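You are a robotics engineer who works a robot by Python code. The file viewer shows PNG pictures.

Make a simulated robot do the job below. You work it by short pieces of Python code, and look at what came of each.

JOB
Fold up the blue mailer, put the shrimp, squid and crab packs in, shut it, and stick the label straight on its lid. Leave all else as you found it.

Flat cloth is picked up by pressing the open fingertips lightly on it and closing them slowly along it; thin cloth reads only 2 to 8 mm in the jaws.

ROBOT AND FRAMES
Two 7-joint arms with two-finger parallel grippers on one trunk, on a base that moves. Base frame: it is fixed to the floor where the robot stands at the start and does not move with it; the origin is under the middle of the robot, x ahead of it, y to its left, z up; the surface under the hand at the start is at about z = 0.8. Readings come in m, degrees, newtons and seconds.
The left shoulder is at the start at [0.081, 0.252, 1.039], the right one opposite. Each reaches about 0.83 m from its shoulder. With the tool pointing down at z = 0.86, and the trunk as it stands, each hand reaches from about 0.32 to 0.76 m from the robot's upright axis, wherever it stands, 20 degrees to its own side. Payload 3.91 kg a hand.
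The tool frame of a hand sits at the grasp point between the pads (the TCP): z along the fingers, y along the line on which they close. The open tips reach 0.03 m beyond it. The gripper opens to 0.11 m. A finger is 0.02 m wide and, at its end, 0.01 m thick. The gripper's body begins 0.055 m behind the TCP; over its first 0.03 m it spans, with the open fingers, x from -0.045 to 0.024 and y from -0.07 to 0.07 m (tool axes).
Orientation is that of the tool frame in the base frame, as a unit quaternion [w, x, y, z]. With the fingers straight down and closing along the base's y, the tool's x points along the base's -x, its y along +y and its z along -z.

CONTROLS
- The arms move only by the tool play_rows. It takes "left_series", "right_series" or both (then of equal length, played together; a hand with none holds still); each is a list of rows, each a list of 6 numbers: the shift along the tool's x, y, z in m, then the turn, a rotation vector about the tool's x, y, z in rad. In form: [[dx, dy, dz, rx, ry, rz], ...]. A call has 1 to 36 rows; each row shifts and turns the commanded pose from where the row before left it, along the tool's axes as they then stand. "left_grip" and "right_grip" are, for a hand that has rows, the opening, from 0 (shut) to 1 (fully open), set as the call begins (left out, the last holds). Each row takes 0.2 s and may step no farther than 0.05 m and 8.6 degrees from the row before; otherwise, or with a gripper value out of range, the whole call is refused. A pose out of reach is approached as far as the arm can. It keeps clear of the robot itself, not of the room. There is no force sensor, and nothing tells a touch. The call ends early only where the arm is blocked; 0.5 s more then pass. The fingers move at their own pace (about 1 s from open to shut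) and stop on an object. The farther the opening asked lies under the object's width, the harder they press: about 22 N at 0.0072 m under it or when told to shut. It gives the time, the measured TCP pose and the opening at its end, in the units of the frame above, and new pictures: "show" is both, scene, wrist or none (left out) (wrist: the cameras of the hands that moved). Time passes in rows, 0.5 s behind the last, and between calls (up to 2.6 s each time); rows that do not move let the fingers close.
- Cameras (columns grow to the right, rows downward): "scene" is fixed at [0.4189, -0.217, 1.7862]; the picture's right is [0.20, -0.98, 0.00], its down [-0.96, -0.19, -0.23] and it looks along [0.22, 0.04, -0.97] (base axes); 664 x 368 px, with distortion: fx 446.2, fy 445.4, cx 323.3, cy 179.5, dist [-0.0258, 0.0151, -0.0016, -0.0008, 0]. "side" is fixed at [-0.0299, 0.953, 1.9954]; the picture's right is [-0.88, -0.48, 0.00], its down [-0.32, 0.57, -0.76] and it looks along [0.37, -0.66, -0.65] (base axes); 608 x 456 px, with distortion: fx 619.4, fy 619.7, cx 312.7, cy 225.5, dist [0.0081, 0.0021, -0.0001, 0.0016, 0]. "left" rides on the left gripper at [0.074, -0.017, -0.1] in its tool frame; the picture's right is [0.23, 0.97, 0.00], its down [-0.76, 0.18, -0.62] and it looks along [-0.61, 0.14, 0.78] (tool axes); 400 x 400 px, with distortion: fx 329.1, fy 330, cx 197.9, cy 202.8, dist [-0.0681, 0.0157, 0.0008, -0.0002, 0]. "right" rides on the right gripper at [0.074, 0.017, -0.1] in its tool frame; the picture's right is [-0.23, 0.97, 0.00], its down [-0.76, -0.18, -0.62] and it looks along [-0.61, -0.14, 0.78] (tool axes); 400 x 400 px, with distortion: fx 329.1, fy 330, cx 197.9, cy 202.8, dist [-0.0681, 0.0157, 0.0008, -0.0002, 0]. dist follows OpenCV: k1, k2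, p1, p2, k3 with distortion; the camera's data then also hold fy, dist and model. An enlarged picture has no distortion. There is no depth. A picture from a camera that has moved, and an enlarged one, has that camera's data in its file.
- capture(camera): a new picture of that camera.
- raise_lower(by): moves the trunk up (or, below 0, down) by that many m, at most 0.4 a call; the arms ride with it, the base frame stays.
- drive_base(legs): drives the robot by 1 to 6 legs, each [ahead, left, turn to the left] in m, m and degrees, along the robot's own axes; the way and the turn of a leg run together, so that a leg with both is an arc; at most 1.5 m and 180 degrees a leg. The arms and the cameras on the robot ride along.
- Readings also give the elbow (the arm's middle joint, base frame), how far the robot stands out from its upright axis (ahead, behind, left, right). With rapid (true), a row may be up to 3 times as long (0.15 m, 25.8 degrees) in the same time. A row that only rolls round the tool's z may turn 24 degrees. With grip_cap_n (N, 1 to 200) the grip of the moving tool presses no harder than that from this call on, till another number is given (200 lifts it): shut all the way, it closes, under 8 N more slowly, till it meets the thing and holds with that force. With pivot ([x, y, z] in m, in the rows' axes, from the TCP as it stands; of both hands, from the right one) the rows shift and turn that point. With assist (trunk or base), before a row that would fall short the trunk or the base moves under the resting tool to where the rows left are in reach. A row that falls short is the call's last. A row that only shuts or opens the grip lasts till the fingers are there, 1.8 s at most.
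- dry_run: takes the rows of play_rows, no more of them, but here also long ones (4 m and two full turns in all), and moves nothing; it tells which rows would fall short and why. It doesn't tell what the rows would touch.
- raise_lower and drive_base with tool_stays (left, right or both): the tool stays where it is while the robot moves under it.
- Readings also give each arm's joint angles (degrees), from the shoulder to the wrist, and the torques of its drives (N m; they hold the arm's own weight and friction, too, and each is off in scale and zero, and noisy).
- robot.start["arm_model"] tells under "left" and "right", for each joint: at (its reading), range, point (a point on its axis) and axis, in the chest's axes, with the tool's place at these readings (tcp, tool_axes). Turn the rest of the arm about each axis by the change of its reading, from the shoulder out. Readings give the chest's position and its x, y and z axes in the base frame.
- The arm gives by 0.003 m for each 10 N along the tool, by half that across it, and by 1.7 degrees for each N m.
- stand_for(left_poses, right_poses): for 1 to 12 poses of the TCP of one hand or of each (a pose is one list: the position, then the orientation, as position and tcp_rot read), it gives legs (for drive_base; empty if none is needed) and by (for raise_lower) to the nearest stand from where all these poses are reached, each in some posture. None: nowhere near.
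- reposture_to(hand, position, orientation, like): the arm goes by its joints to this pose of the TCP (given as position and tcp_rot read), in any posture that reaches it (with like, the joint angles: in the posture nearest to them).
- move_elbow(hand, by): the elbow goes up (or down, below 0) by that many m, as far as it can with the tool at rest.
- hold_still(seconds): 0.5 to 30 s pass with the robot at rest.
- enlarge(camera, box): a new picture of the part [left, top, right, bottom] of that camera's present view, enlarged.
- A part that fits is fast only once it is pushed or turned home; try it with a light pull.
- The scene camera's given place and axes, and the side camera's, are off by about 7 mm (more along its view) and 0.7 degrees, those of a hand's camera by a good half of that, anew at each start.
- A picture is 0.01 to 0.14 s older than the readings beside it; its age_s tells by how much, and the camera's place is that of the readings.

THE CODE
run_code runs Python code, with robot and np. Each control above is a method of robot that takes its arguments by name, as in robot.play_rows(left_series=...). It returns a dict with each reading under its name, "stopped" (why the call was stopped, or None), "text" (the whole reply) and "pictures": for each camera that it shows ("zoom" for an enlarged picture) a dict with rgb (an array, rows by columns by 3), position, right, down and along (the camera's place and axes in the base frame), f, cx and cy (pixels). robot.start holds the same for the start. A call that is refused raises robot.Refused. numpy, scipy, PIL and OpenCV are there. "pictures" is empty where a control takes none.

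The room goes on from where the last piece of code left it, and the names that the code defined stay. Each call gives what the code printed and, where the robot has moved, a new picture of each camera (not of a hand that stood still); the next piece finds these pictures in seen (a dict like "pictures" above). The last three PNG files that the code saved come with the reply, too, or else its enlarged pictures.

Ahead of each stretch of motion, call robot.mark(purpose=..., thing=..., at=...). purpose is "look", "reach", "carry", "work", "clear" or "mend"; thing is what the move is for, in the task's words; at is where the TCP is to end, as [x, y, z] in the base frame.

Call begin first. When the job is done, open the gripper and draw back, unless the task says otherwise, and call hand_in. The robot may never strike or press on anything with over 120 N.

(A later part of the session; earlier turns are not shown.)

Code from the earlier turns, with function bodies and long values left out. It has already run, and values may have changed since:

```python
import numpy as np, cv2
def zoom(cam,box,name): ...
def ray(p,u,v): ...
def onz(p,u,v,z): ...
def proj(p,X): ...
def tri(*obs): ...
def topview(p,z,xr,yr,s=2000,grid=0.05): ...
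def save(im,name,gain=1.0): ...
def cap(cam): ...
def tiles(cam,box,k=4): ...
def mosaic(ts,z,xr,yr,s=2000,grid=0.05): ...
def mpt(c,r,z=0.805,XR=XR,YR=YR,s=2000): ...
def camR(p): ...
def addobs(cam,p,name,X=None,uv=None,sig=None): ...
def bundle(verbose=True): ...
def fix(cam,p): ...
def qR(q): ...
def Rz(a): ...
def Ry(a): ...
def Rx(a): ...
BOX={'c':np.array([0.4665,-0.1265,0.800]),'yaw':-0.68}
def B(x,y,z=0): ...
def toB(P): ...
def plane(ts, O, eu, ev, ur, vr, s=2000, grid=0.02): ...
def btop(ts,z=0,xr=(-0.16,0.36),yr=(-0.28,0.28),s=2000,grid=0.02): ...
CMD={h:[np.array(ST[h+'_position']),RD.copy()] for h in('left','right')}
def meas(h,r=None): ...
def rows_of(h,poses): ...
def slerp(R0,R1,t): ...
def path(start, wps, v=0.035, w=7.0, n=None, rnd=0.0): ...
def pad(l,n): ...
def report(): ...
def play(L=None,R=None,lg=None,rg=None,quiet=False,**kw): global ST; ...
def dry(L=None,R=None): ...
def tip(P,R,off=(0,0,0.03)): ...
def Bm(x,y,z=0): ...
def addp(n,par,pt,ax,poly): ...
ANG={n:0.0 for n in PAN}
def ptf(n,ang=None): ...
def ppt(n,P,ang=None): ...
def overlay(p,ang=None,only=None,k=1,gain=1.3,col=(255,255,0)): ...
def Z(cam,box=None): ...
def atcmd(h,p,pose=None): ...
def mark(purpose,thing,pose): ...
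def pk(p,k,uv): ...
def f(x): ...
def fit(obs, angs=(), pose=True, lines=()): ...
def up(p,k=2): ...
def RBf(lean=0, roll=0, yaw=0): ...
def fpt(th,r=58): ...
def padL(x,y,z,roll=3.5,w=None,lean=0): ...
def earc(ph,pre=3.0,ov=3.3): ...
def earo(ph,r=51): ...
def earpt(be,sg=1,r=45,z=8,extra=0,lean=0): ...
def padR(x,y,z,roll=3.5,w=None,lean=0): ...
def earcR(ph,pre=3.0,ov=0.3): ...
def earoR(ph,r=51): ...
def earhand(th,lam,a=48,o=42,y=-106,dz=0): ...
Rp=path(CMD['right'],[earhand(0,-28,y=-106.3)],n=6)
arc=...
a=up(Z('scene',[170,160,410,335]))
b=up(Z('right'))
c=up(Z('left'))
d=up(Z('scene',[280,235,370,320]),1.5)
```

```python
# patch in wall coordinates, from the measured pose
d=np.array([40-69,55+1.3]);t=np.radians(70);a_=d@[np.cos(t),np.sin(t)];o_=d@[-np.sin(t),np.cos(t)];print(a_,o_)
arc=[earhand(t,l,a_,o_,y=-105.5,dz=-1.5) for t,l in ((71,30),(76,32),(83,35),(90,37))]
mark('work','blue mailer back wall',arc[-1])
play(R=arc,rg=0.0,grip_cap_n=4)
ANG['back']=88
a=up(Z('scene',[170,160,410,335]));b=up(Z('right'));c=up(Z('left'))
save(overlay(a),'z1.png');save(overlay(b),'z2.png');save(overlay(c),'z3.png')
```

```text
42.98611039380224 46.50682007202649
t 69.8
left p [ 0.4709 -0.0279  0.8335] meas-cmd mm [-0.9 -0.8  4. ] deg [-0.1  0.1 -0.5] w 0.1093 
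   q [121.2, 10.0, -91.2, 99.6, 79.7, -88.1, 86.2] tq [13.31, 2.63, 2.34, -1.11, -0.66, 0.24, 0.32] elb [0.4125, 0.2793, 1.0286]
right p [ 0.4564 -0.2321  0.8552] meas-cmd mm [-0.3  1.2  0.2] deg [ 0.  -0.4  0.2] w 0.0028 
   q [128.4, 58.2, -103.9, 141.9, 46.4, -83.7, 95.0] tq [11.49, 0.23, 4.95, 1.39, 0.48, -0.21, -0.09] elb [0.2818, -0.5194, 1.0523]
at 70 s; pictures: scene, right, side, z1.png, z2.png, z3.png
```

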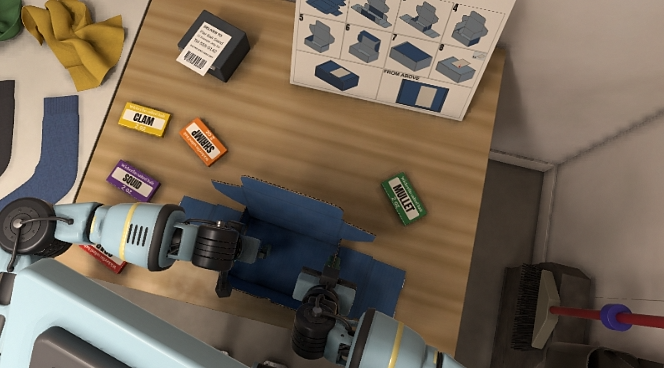

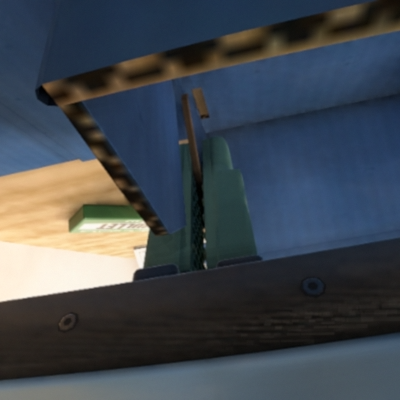

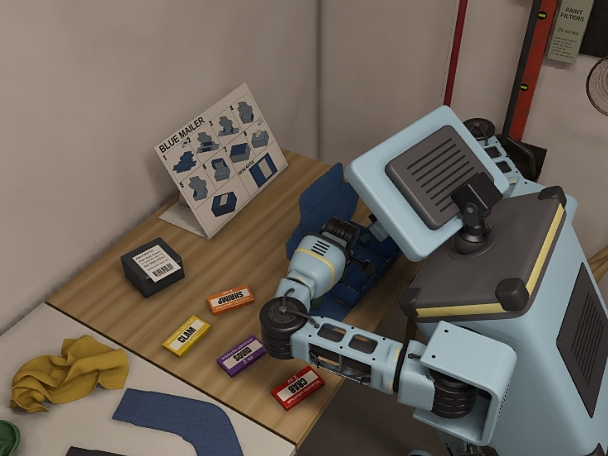

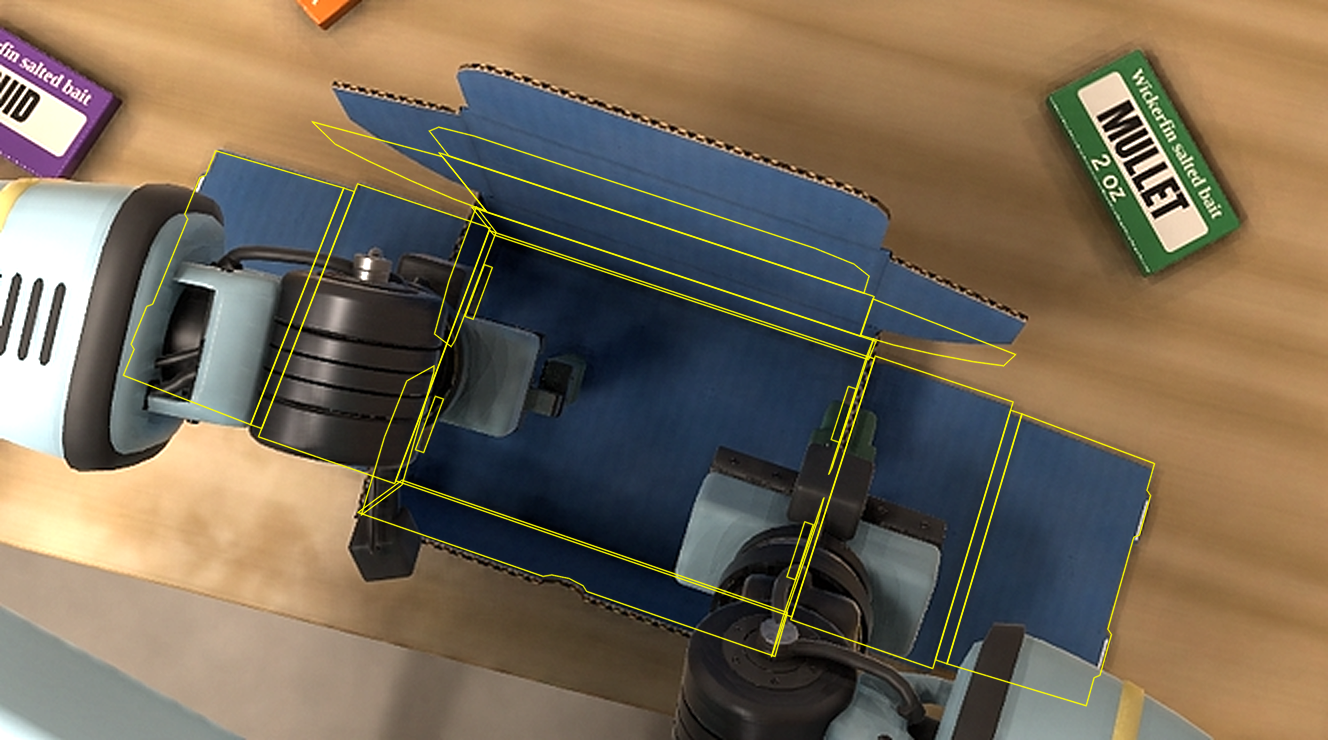

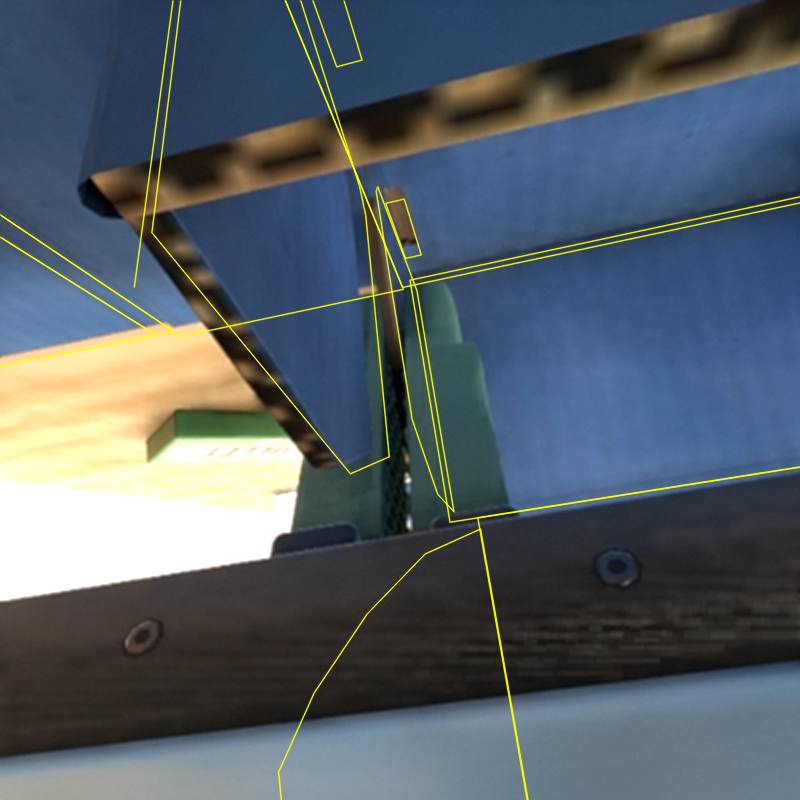

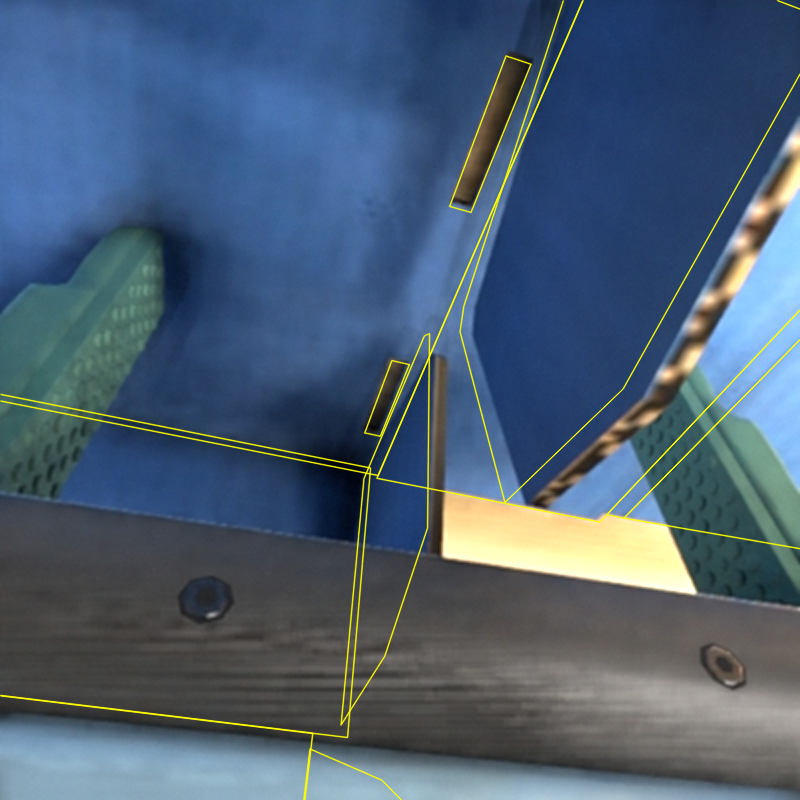

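```python
fit([(a,(218,150),'inL',(63.3,263.5,0)),(a,(1151,466),'inR',(63.3,-263.5,0)),(a,(1086,705),'inR',(-63.3,-263.5,0)),(a,(359,185),'outL',(70.5,184.3,0)),(a,(1012,402),'outR',(70.5,-184.3,0)),
     (a,(333,84),'flL',(249,163.5,-1)),(a,(1027,317),'flR',(249,-163.5,-1)),(a,(890,252),'lid',(279.5,-97.5,0)),(a,(466,109),'lid',(279.5,97.5,0)),(a,(878,332),'back',(144.3,-105.5,0)),(a,(477,193),'back',(144.3,105.5,0)),
     (c,(440,357),'beL',(76,170,-1.3)),(c,(536,505),'feL',(-126,170,-1.3)),(b,(324,466),'feR',(-126,-170,-1.3))],['back','lid','front','beL','feL','feR'],
    lines=[(a,(650,621),'front',(-143.5,-11,-1.3),(-143.5,-105,-1.3)),(a,(480,559),'front',(-143.5,-11,-1.3),(-143.5,-105,-1.3))])
for n,P in (('feL',(-139,144,-1.3)),('beL',(139,144,-1.3)),('feR',(-139,-144,-1.3)),('beR',(139,-144,-1.3)),('feR',(-126,-170,-1.3))): print(n,toB(ppt(n,P))*1000)
p,R=meas('right');print(toB(p+R@[0,0,0.015])*1000)
d=up(Z('side',[265,150,405,320]),1.5);save(d['rgb'],'z1.png',1.8)
```

```text
box [ 0.4549 -0.1274  0.8028] -6.73 {'back': np.float64(83.2), 'lid': np.float64(-1.0), 'front': np.float64(75.4), 'beL': np.float64(88.0), 'feL': np.float64(85.4), 'feR': np.float64(82.2)} res [ 0.2  0.5  0.2  0.3 -1.9  0.4 -1.5 -0.   0.1  1.   0.3  0.2 -0.8 -1.   0.   0.1  1.2  0.4  0.5 -0.6  0.1  0.3 -0.1  0.  -0.2  3.   0.6  0.9 -1.1
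  0.1 -1.  -0.4 -0.2 -0.2  0.  -0.2  0.1 -0.   0.2  0.1 -0.   0.4 -0.6  0.4]
feL [-49.3489 108.4183  76.1713]
beL [ 38.8526 106.642   72.7744]
feR [ -49.5761 -110.5715   76.112 ]
beR [  38.8295 -105.3      72.7772]
feR [ -21.3707 -114.1131   70.0363]
[  22.8099 -103.6791   40.4797]
at 70 s; pictures: z1.png
```

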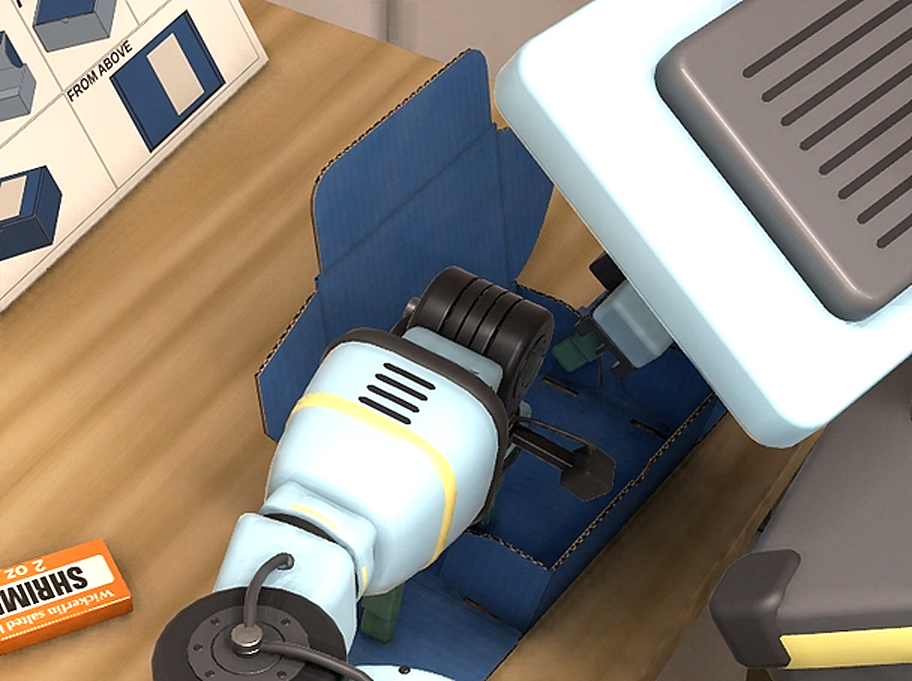

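```python
RZL=RBf(0,0,-90)
Lp=path(CMD['left'],[tip(Bm(4,101,14),RBf(6,0,-4)),tip(Bm(-4,104,70),RBf(2,0,-52)),tip(Bm(-10,107,90),RBf(0,0,-80)),tip(Bm(-11,107.5,83),RZL)],w=7.8,rnd=0.008)
print(len(Lp));dry(L=Lp)
mark('reach','blue mailer left ears',Lp[-1])
play(L=Lp[:2],quiet=True)
play(L=Lp[2:],lg=0.076/0.11)
a=up(Z('scene',[170,160,410,335]));c=up(Z('left'))
save(overlay(a),'z1.png');save(overlay(c),'z3.png')
```

```text
14
every row is in reach
t 73.5
left p [ 0.458  -0.019   0.9135] meas-cmd mm [ 1.4  0.4 -2.3] deg [ 0.1 -0.1  0.1] w 0.0757 
   q [125.3, 10.5, -83.0, 97.0, 93.2, -97.1, -9.8] tq [17.1, 0.64, 6.36, -0.29, -0.11, 0.16, 0.09] elb [0.4116, 0.2847, 1.0631]
right p [ 0.4566 -0.2336  0.8545] meas-cmd mm [-0.1 -0.3 -0.5] deg [-0.  -0.3 -0. ] w 0.003 
   q [127.5, 58.1, -104.5, 141.8, 45.4, -83.5, 95.5] tq [12.55, -0.52, 5.24, 0.45, -0.04, 0.07, -0.09] elb [0.2812, -0.5179, 1.0567]
at 73 s; pictures: scene, left, side, z1.png, z3.png
```

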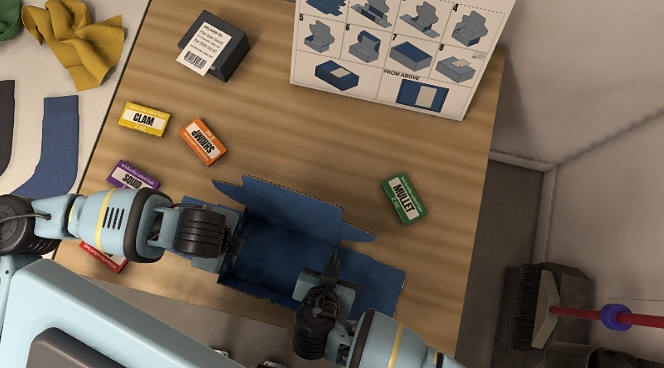

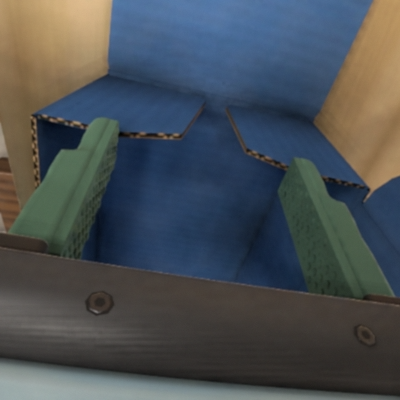

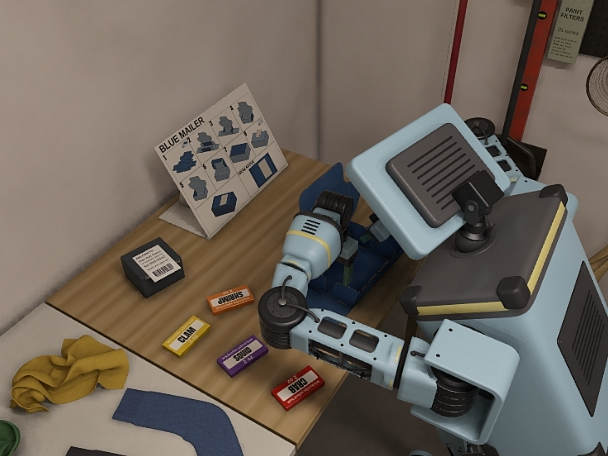

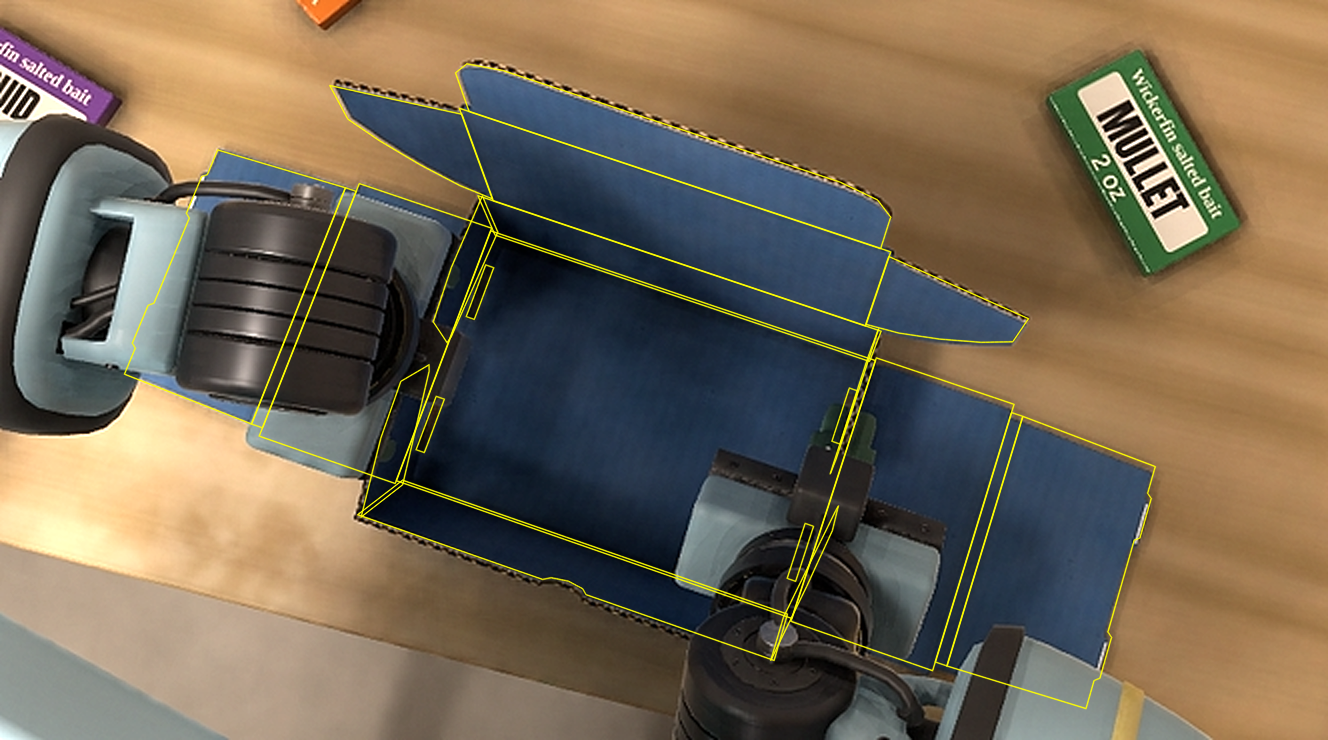

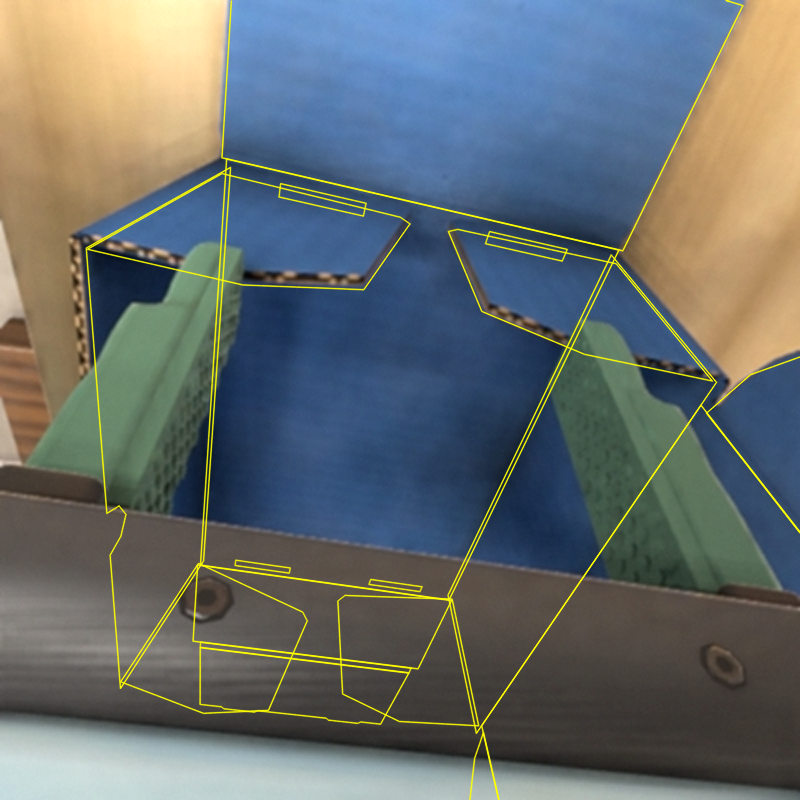

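```python
Lp=[tip(Bm(x,107.5,z),RZL) for x,z in ((-11,77),(-10.5,74.8),(-5.5,73.2),(0,71.5),(0,70.3))]
mark('work','blue mailer left ears',Lp[-1])
play(L=Lp)
ANG['front']=83
a=up(Z('scene',[170,160,410,335]));c=up(Z('left'));b=up(Z('right'))
save(overlay(a),'z1.png');save(overlay(b),'z2.png');save(overlay(c),'z3.png')
```

```text
t 74.6
left p [ 0.4665 -0.0219  0.9066] meas-cmd mm [-1.  -1.2  3.5] deg [-0.2 -0.2  0.1] w 0.0741 
   q [125.4, 9.8, -82.7, 95.0, 92.4, -97.3, -11.2] tq [12.79, 2.47, 2.19, -1.33, -0.88, 0.31, 0.07] elb [0.4137, 0.2806, 1.0567]
right p [ 0.4563 -0.2337  0.8542] meas-cmd mm [-0.4 -0.4 -0.8] deg [ 0. -0. -0.] w 0.003 
   q [128.5, 58.3, -103.6, 142.0, 47.0, -84.0, 95.0] tq [12.92, -0.77, 5.62, 0.81, 0.02, 0.18, -0.17] elb [0.281, -0.5199, 1.0516]
at 75 s; pictures: scene, left, side, z1.png, z2.png, z3.png
```

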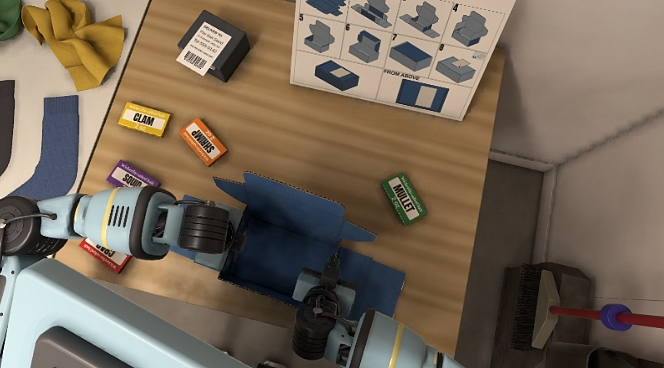

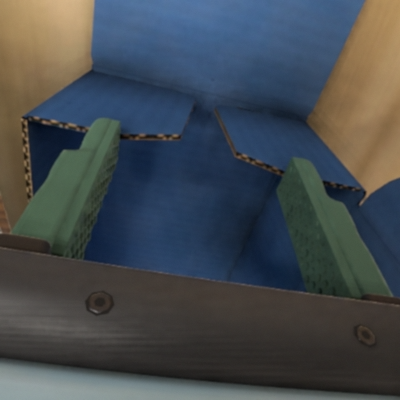

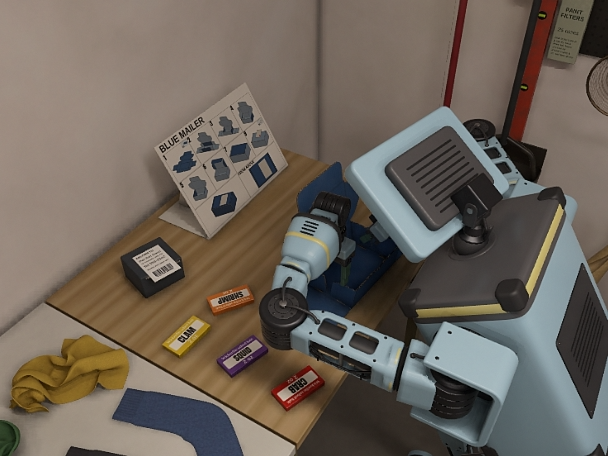

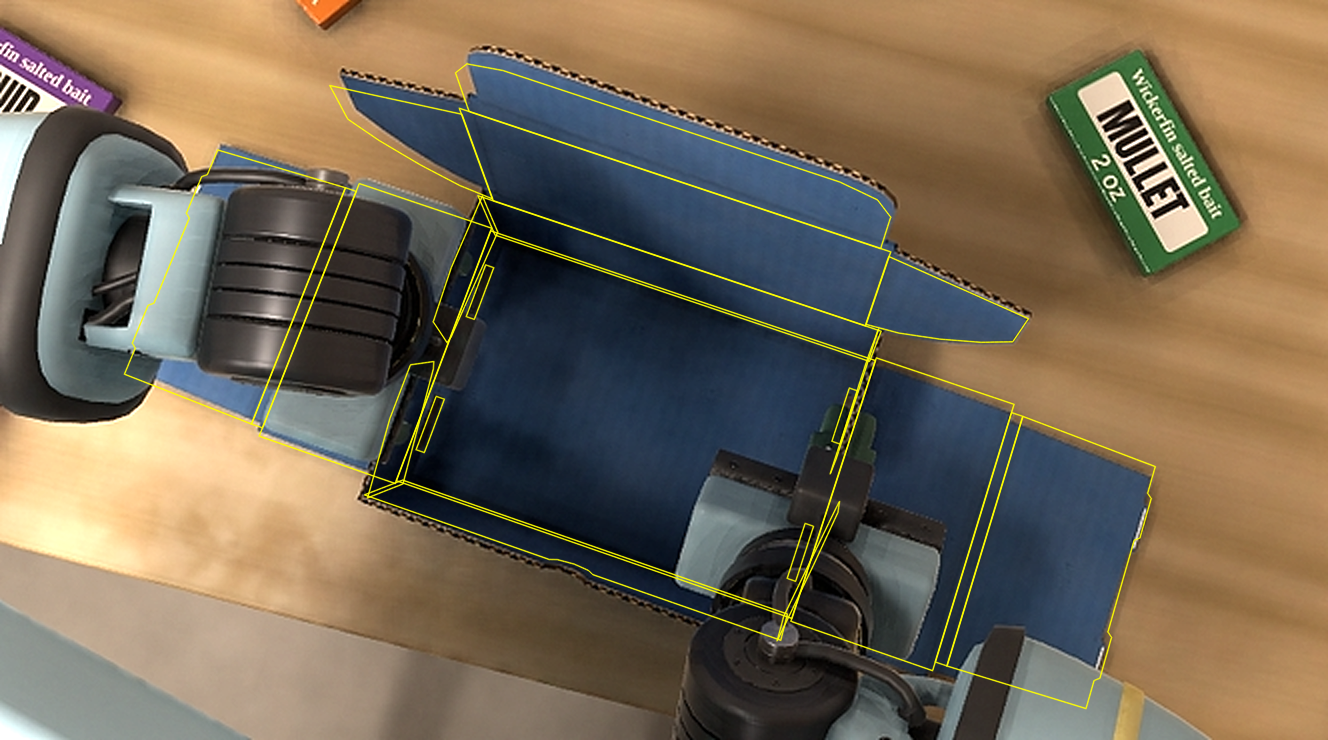

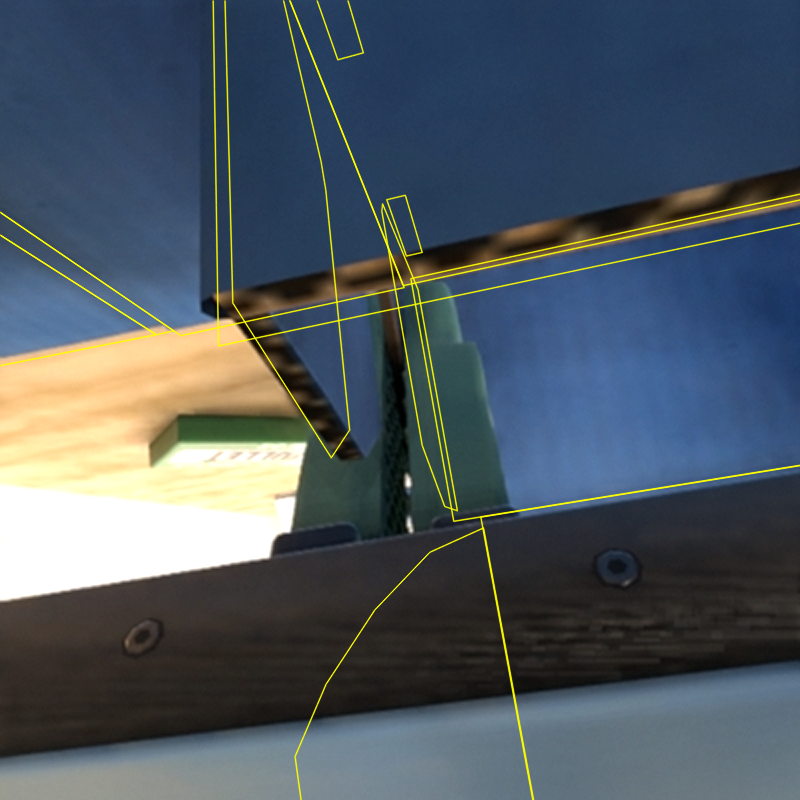

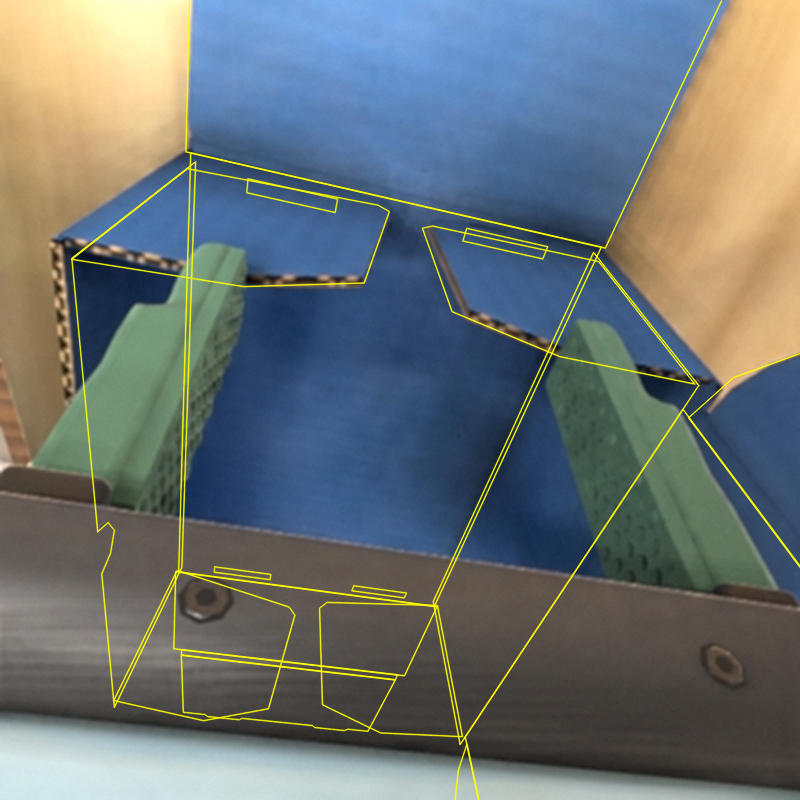

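```python
fit([(a,(221,146),'inL',(63.3,263.5,0)),(a,(1149,475),'inR',(63.3,-263.5,0)),(a,(1082,712),'inR',(-63.3,-263.5,0)),(a,(1011,409),'outR',(70.5,-184.3,0)),
     (a,(343,72),'flL',(249,163.5,-1)),(a,(1030,315),'flR',(249,-163.5,-1)),(a,(896,244),'lid',(279.5,-97.5,0)),(a,(473,95),'lid',(279.5,97.5,0)),(a,(877,332),'back',(144.3,-105.5,0))],['back','front'],
    lines=[(a,(650,603),'front',(-143.5,-11,-1.3),(-143.5,-105,-1.3)),(a,(480,541),'front',(-143.5,-11,-1.3),(-143.5,-105,-1.3))])
p,R=CMD['right']
R1=path(CMD['right'],[(p-R[:,2]*0.055,R),tip(Bm(-45,-135,95),RBf(18)),tip(Bm(-86,-172,60),RBf(4)),tip(Bm(-87,-172,2),RBf(0))],rnd=0.015)
def flick(th,pre,sg=-1,r=63.7):
    t=np.radians(th); return tip(Bm(-80.5+pre,sg*(108.3+r*np.cos(t)+1.35*np.sin(t)),-1.3+r*np.sin(t)-1.5*np.cos(t)),RBf(0))
R2=[flick(0,0),flick(0,3),flick(28,3),flick(58,3),flick(58,-8)]
def sidept(th,de,s=60,rho=15,w=0,sg=-1,x=-8):
    # the inner finger's back edge on the inner wall's outer face, s from the inner crease
    t=np.radians(th);f=np.radians(th+de);m=np.radians(th+de/2)
    Y=108.3+76*np.cos(t)+6.2*np.cos(m)+s*np.cos(f)+1.35*np.sin(f);z=-1.3+76*np.sin(t)+6.2*np.sin(m)+s*np.sin(f)-1.35*np.cos(f)
    return tip(Bm(x,sg*Y,z),RBf(0,sg*rho),(0,-sg*(w/2000+0.008),0.029))
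R3=path(R2[-1],[tip(Bm(-85,-240,45),RBf(0,-8)),tip(Bm(-50,-285,25),RBf(0,-13)),tip(Bm(-8,-280,20),RBf(0,-15))],rnd=0.02)
R4=[sidept(*v) for v in ((40,28),(58,45),(72,55),(80,68),(86,85))]
print(len(R1),len(R3));dry(R=R1+R2+R3+R4)
```

```text
box [ 0.4542 -0.127   0.8028] -7.53 {'back': np.float64(81.6), 'front': np.float64(82.1)} res [ 0.6  0.6  0.3  0.6 -2.1  0.4 -2.   0.4  0.1 -0.5 -1.   0.1  0.1  2.1  0.6  1.2 -0.6  0.2 -0.1  0.3 -0.  -0.6  2.5  0.4  0.8 -2.3  0.1  0.  -0. ]
9 7
right hand would fall short: row 2, 3, 4, 5, 6 (row 2: joint 4 at its end (1 is at the shoulder); short by 0.035 m and 0.0 degrees; another posture of the arm reaches the last pose; with assist the robot looks for a place from which the rows are in reach)
at 75 s; pictures: scene, side
```

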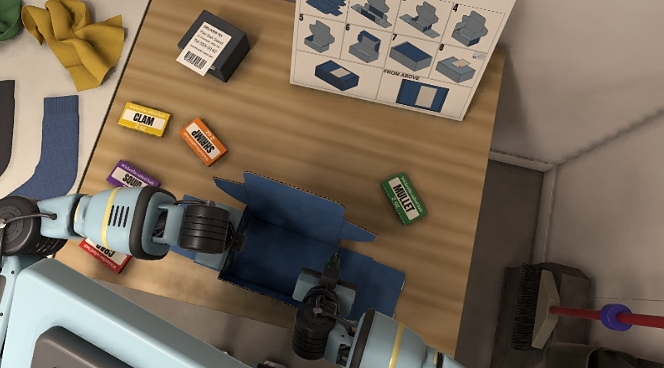

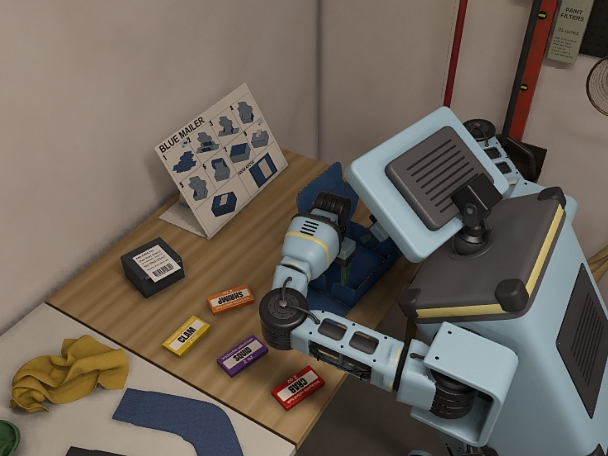

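```python
print(toB(p+R@[0,0,0.03])*1000)
R1=path(CMD['right'],[tip(Bm(26,-104,62),RBf(25)),tip(Bm(10,-112,88),RBf(14)),tip(Bm(-40,-165,85),RBf(4)),tip(Bm(-84,-172,50),RBf(0)),tip(Bm(-87,-172,2),RBf(0))],rnd=0.012)
dry(R=R1+R2+R3+R4)
SH={'left':np.array([0.081,0.252,1.039]),'right':np.array([0.081,-0.252,1.039])}
def wd(h,ps): return np.round([np.linalg.norm(p-0.19*R[:,2]-SH[h]) for p,R in ps],3)
print(wd('right',[CMD['right']]+R1+R2+R3+R4))
```

```text
[  34.4565 -104.7517   28.2066]
every row is in reach
[0.266 0.272 0.289 0.305 0.32  0.315 0.308 0.291 0.274 0.268 0.267 0.274 0.277 0.276 0.28  0.269 0.268 0.271 0.281 0.304 0.335 0.367 0.383 0.365
 0.361 0.36  0.358 0.356]
at 75 s; pictures: scene, side
```

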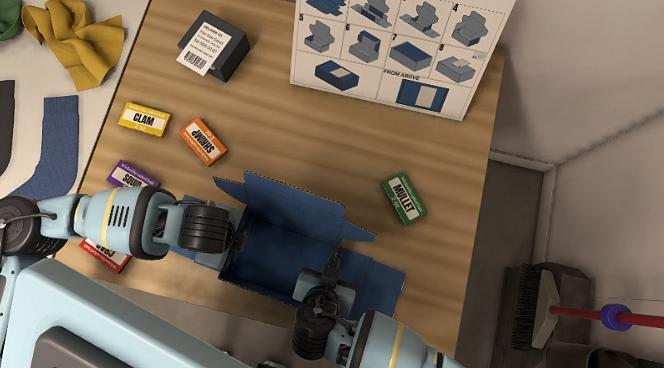

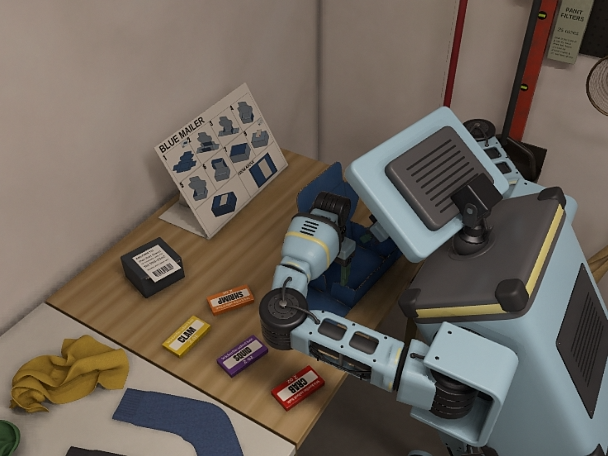

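```python
def Lz(z): p,R=CMD['left']; return (np.array([p[0],p[1],BOX['c'][2]+0.03+z/1000]),R)
mark('clear','blue mailer right back ear',R1[4])
play(R=[tuple(CMD['right'])]+R1[:5],rg=0.3,grip_cap_n=200,quiet=True)
mark('reach','blue mailer right side wall',R1[-1])
play(R=R1[5:8],rg=0.0,L=[Lz(68.6),Lz(68.0)],lg=70/110,quiet=True)
play(R=R1[8:],L=[Lz(67),Lz(66.5)],lg=64/110,quiet=True)
mark('work','blue mailer left ears',Lz(65.8))
play(L=[Lz(65.8)],lg=59/110)
ANG['front']=ANG['back']=87
a=up(Z('scene',[170,160,410,335]));c=up(Z('left'));b=up(Z('right'))
save(overlay(a),'z1.png');save(overlay(b),'z2.png');save(overlay(c),'z3.png')
```

```text
t 79.9
left p [ 0.4682 -0.0219  0.9031] meas-cmd mm [ 0.7 -1.2  4.5] deg [-0.3 -0.7  0.1] w 0.0586 
   q [125.4, 10.1, -82.7, 95.3, 91.9, -97.1, -11.3] tq [13.02, 1.21, 1.65, -1.23, -0.32, 0.07, 0.11] elb [0.415, 0.2823, 1.0543]
right p [ 0.3436 -0.2859  0.8336] meas-cmd mm [-1.8  0.2 -1.2] deg [-0.1 -0.2  0.1] w 0.0001 
   q [131.4, 72.7, -102.1, 142.1, 87.6, -85.4, 76.7] tq [11.29, -0.93, 6.21, 0.24, 0.06, 0.02, -0.08] elb [0.2073, -0.5632, 1.0504]
at 80 s; pictures: scene, right, left, side, z1.png, z2.png, z3.png
```

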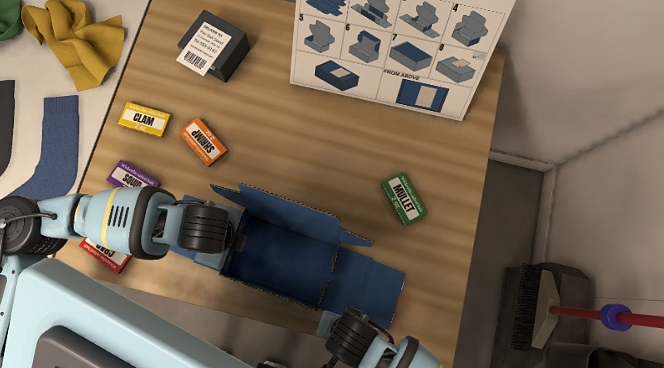

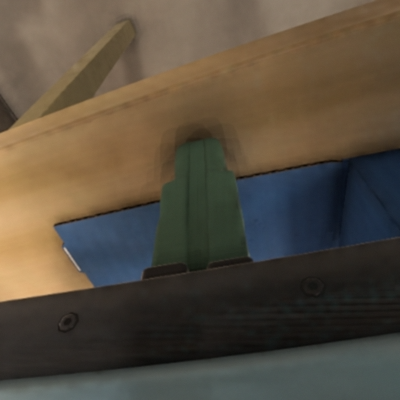

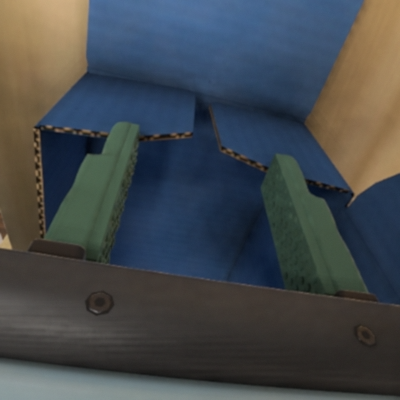

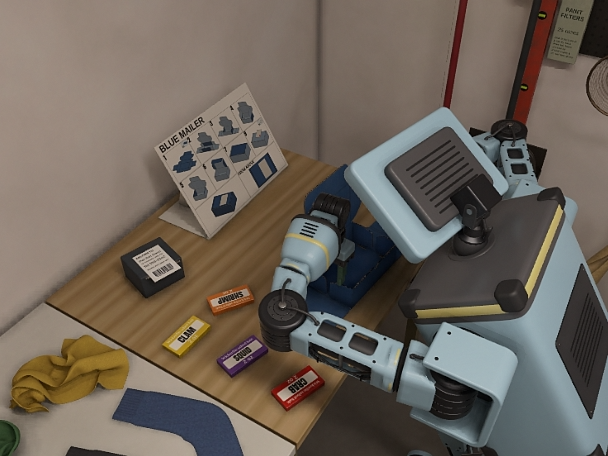

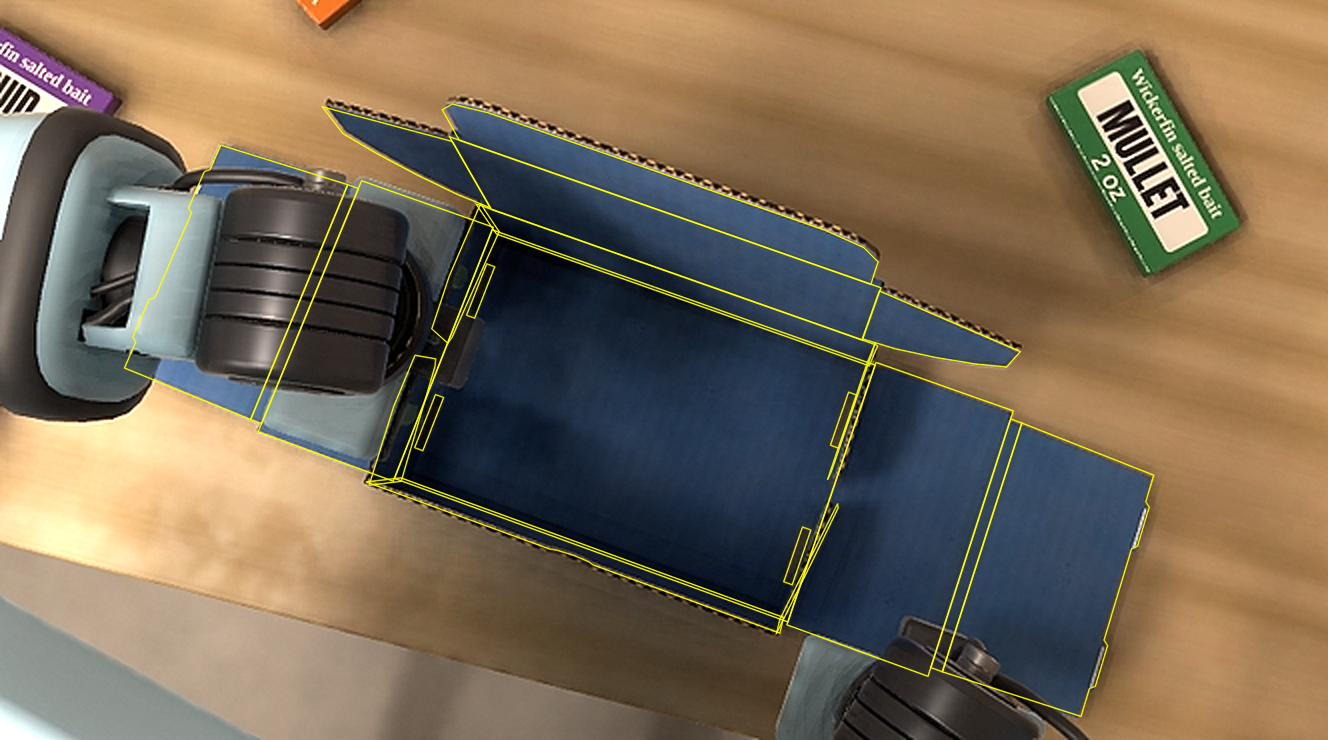

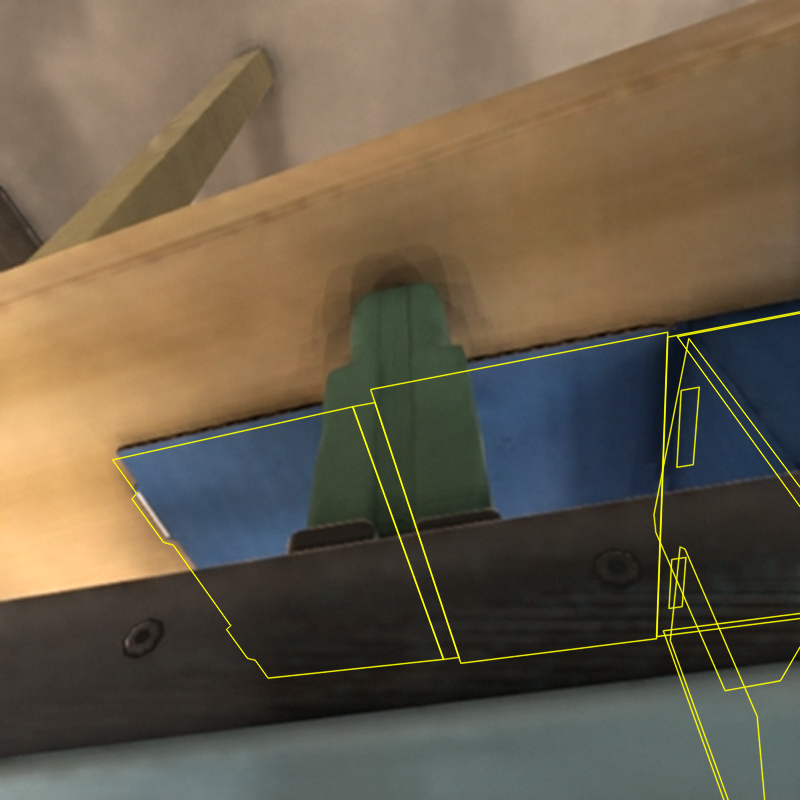

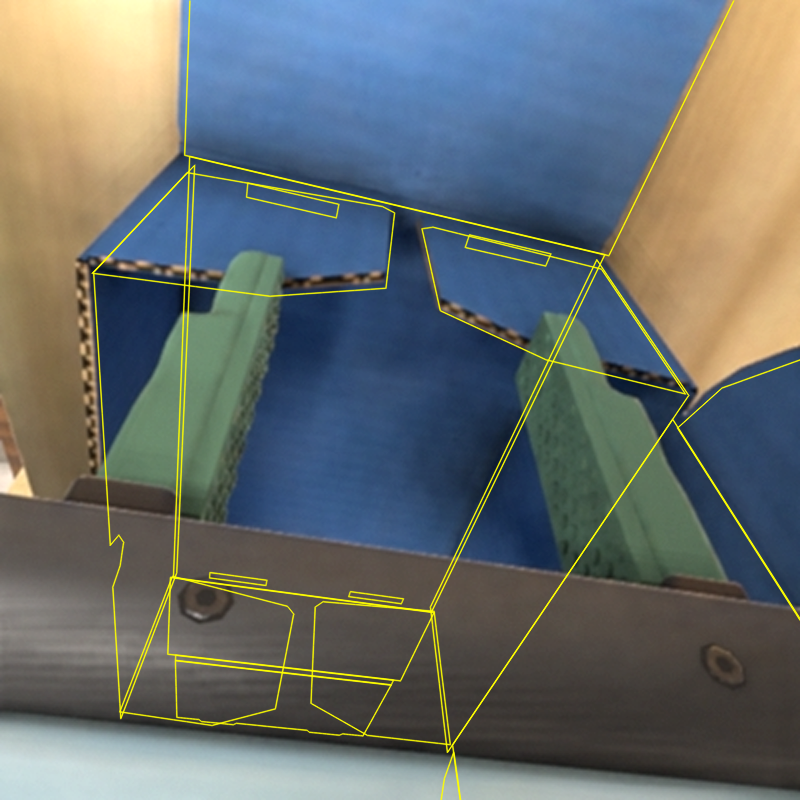

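```python
q=atcmd('right',b)
E=[toB(onz(q,*uv,0.8028))*1000 for uv in ((475,364),(640,332),(119,453))];print(E)
ex=np.mean([E[0][0],E[1][0]])+70.5; print('edge offset',ex)
R2=[flick(0,ex-3),flick(0,ex+2),flick(0,ex+3.5),flick(0,ex+3.5),flick(28,ex+4),flick(58,ex+4),flick(60,ex+3),flick(60,ex-8)]
mark('work','blue mailer right side wall',R2[-1])
play(R=R2)
ANG['outR']=15
a=up(Z('scene',[280,215,420,340]));b=up(Z('right'))
save(overlay(a),'z1.png');save(overlay(b),'z2.png')
```

```text
[array([ -69.8044, -156.8238,   -0.    ]), array([ -69.8106, -115.291 ,   -0.    ]), array([ -62.8822, -261.6232,   -0.    ])]
edge offset 0.692478884593072
t 81.9
left p [ 0.4686 -0.0216  0.9031] meas-cmd mm [ 1.1 -0.9  4.5] deg [-0.  -0.6 -0.1] w 0.0586 
   q [125.4, 10.0, -82.8, 95.2, 91.9, -97.2, -11.3] tq [12.1, 0.86, 1.41, -1.0, -0.17, 0.17, 0.08] elb [0.415, 0.2823, 1.0543]
right p [ 0.3476 -0.2557  0.8856] meas-cmd mm [-1.1 -0.1 -0.3] deg [-0.1 -0.2  0.1] w 0.0001 
   q [136.0, 66.0, -95.0, 141.2, 97.9, -90.2, 82.4] tq [12.59, -1.8, 6.58, -0.68, 0.13, -0.04, -0.05] elb [0.2383, -0.5416, 1.0708]
at 82 s; pictures: scene, right, side, z1.png, z2.png
```

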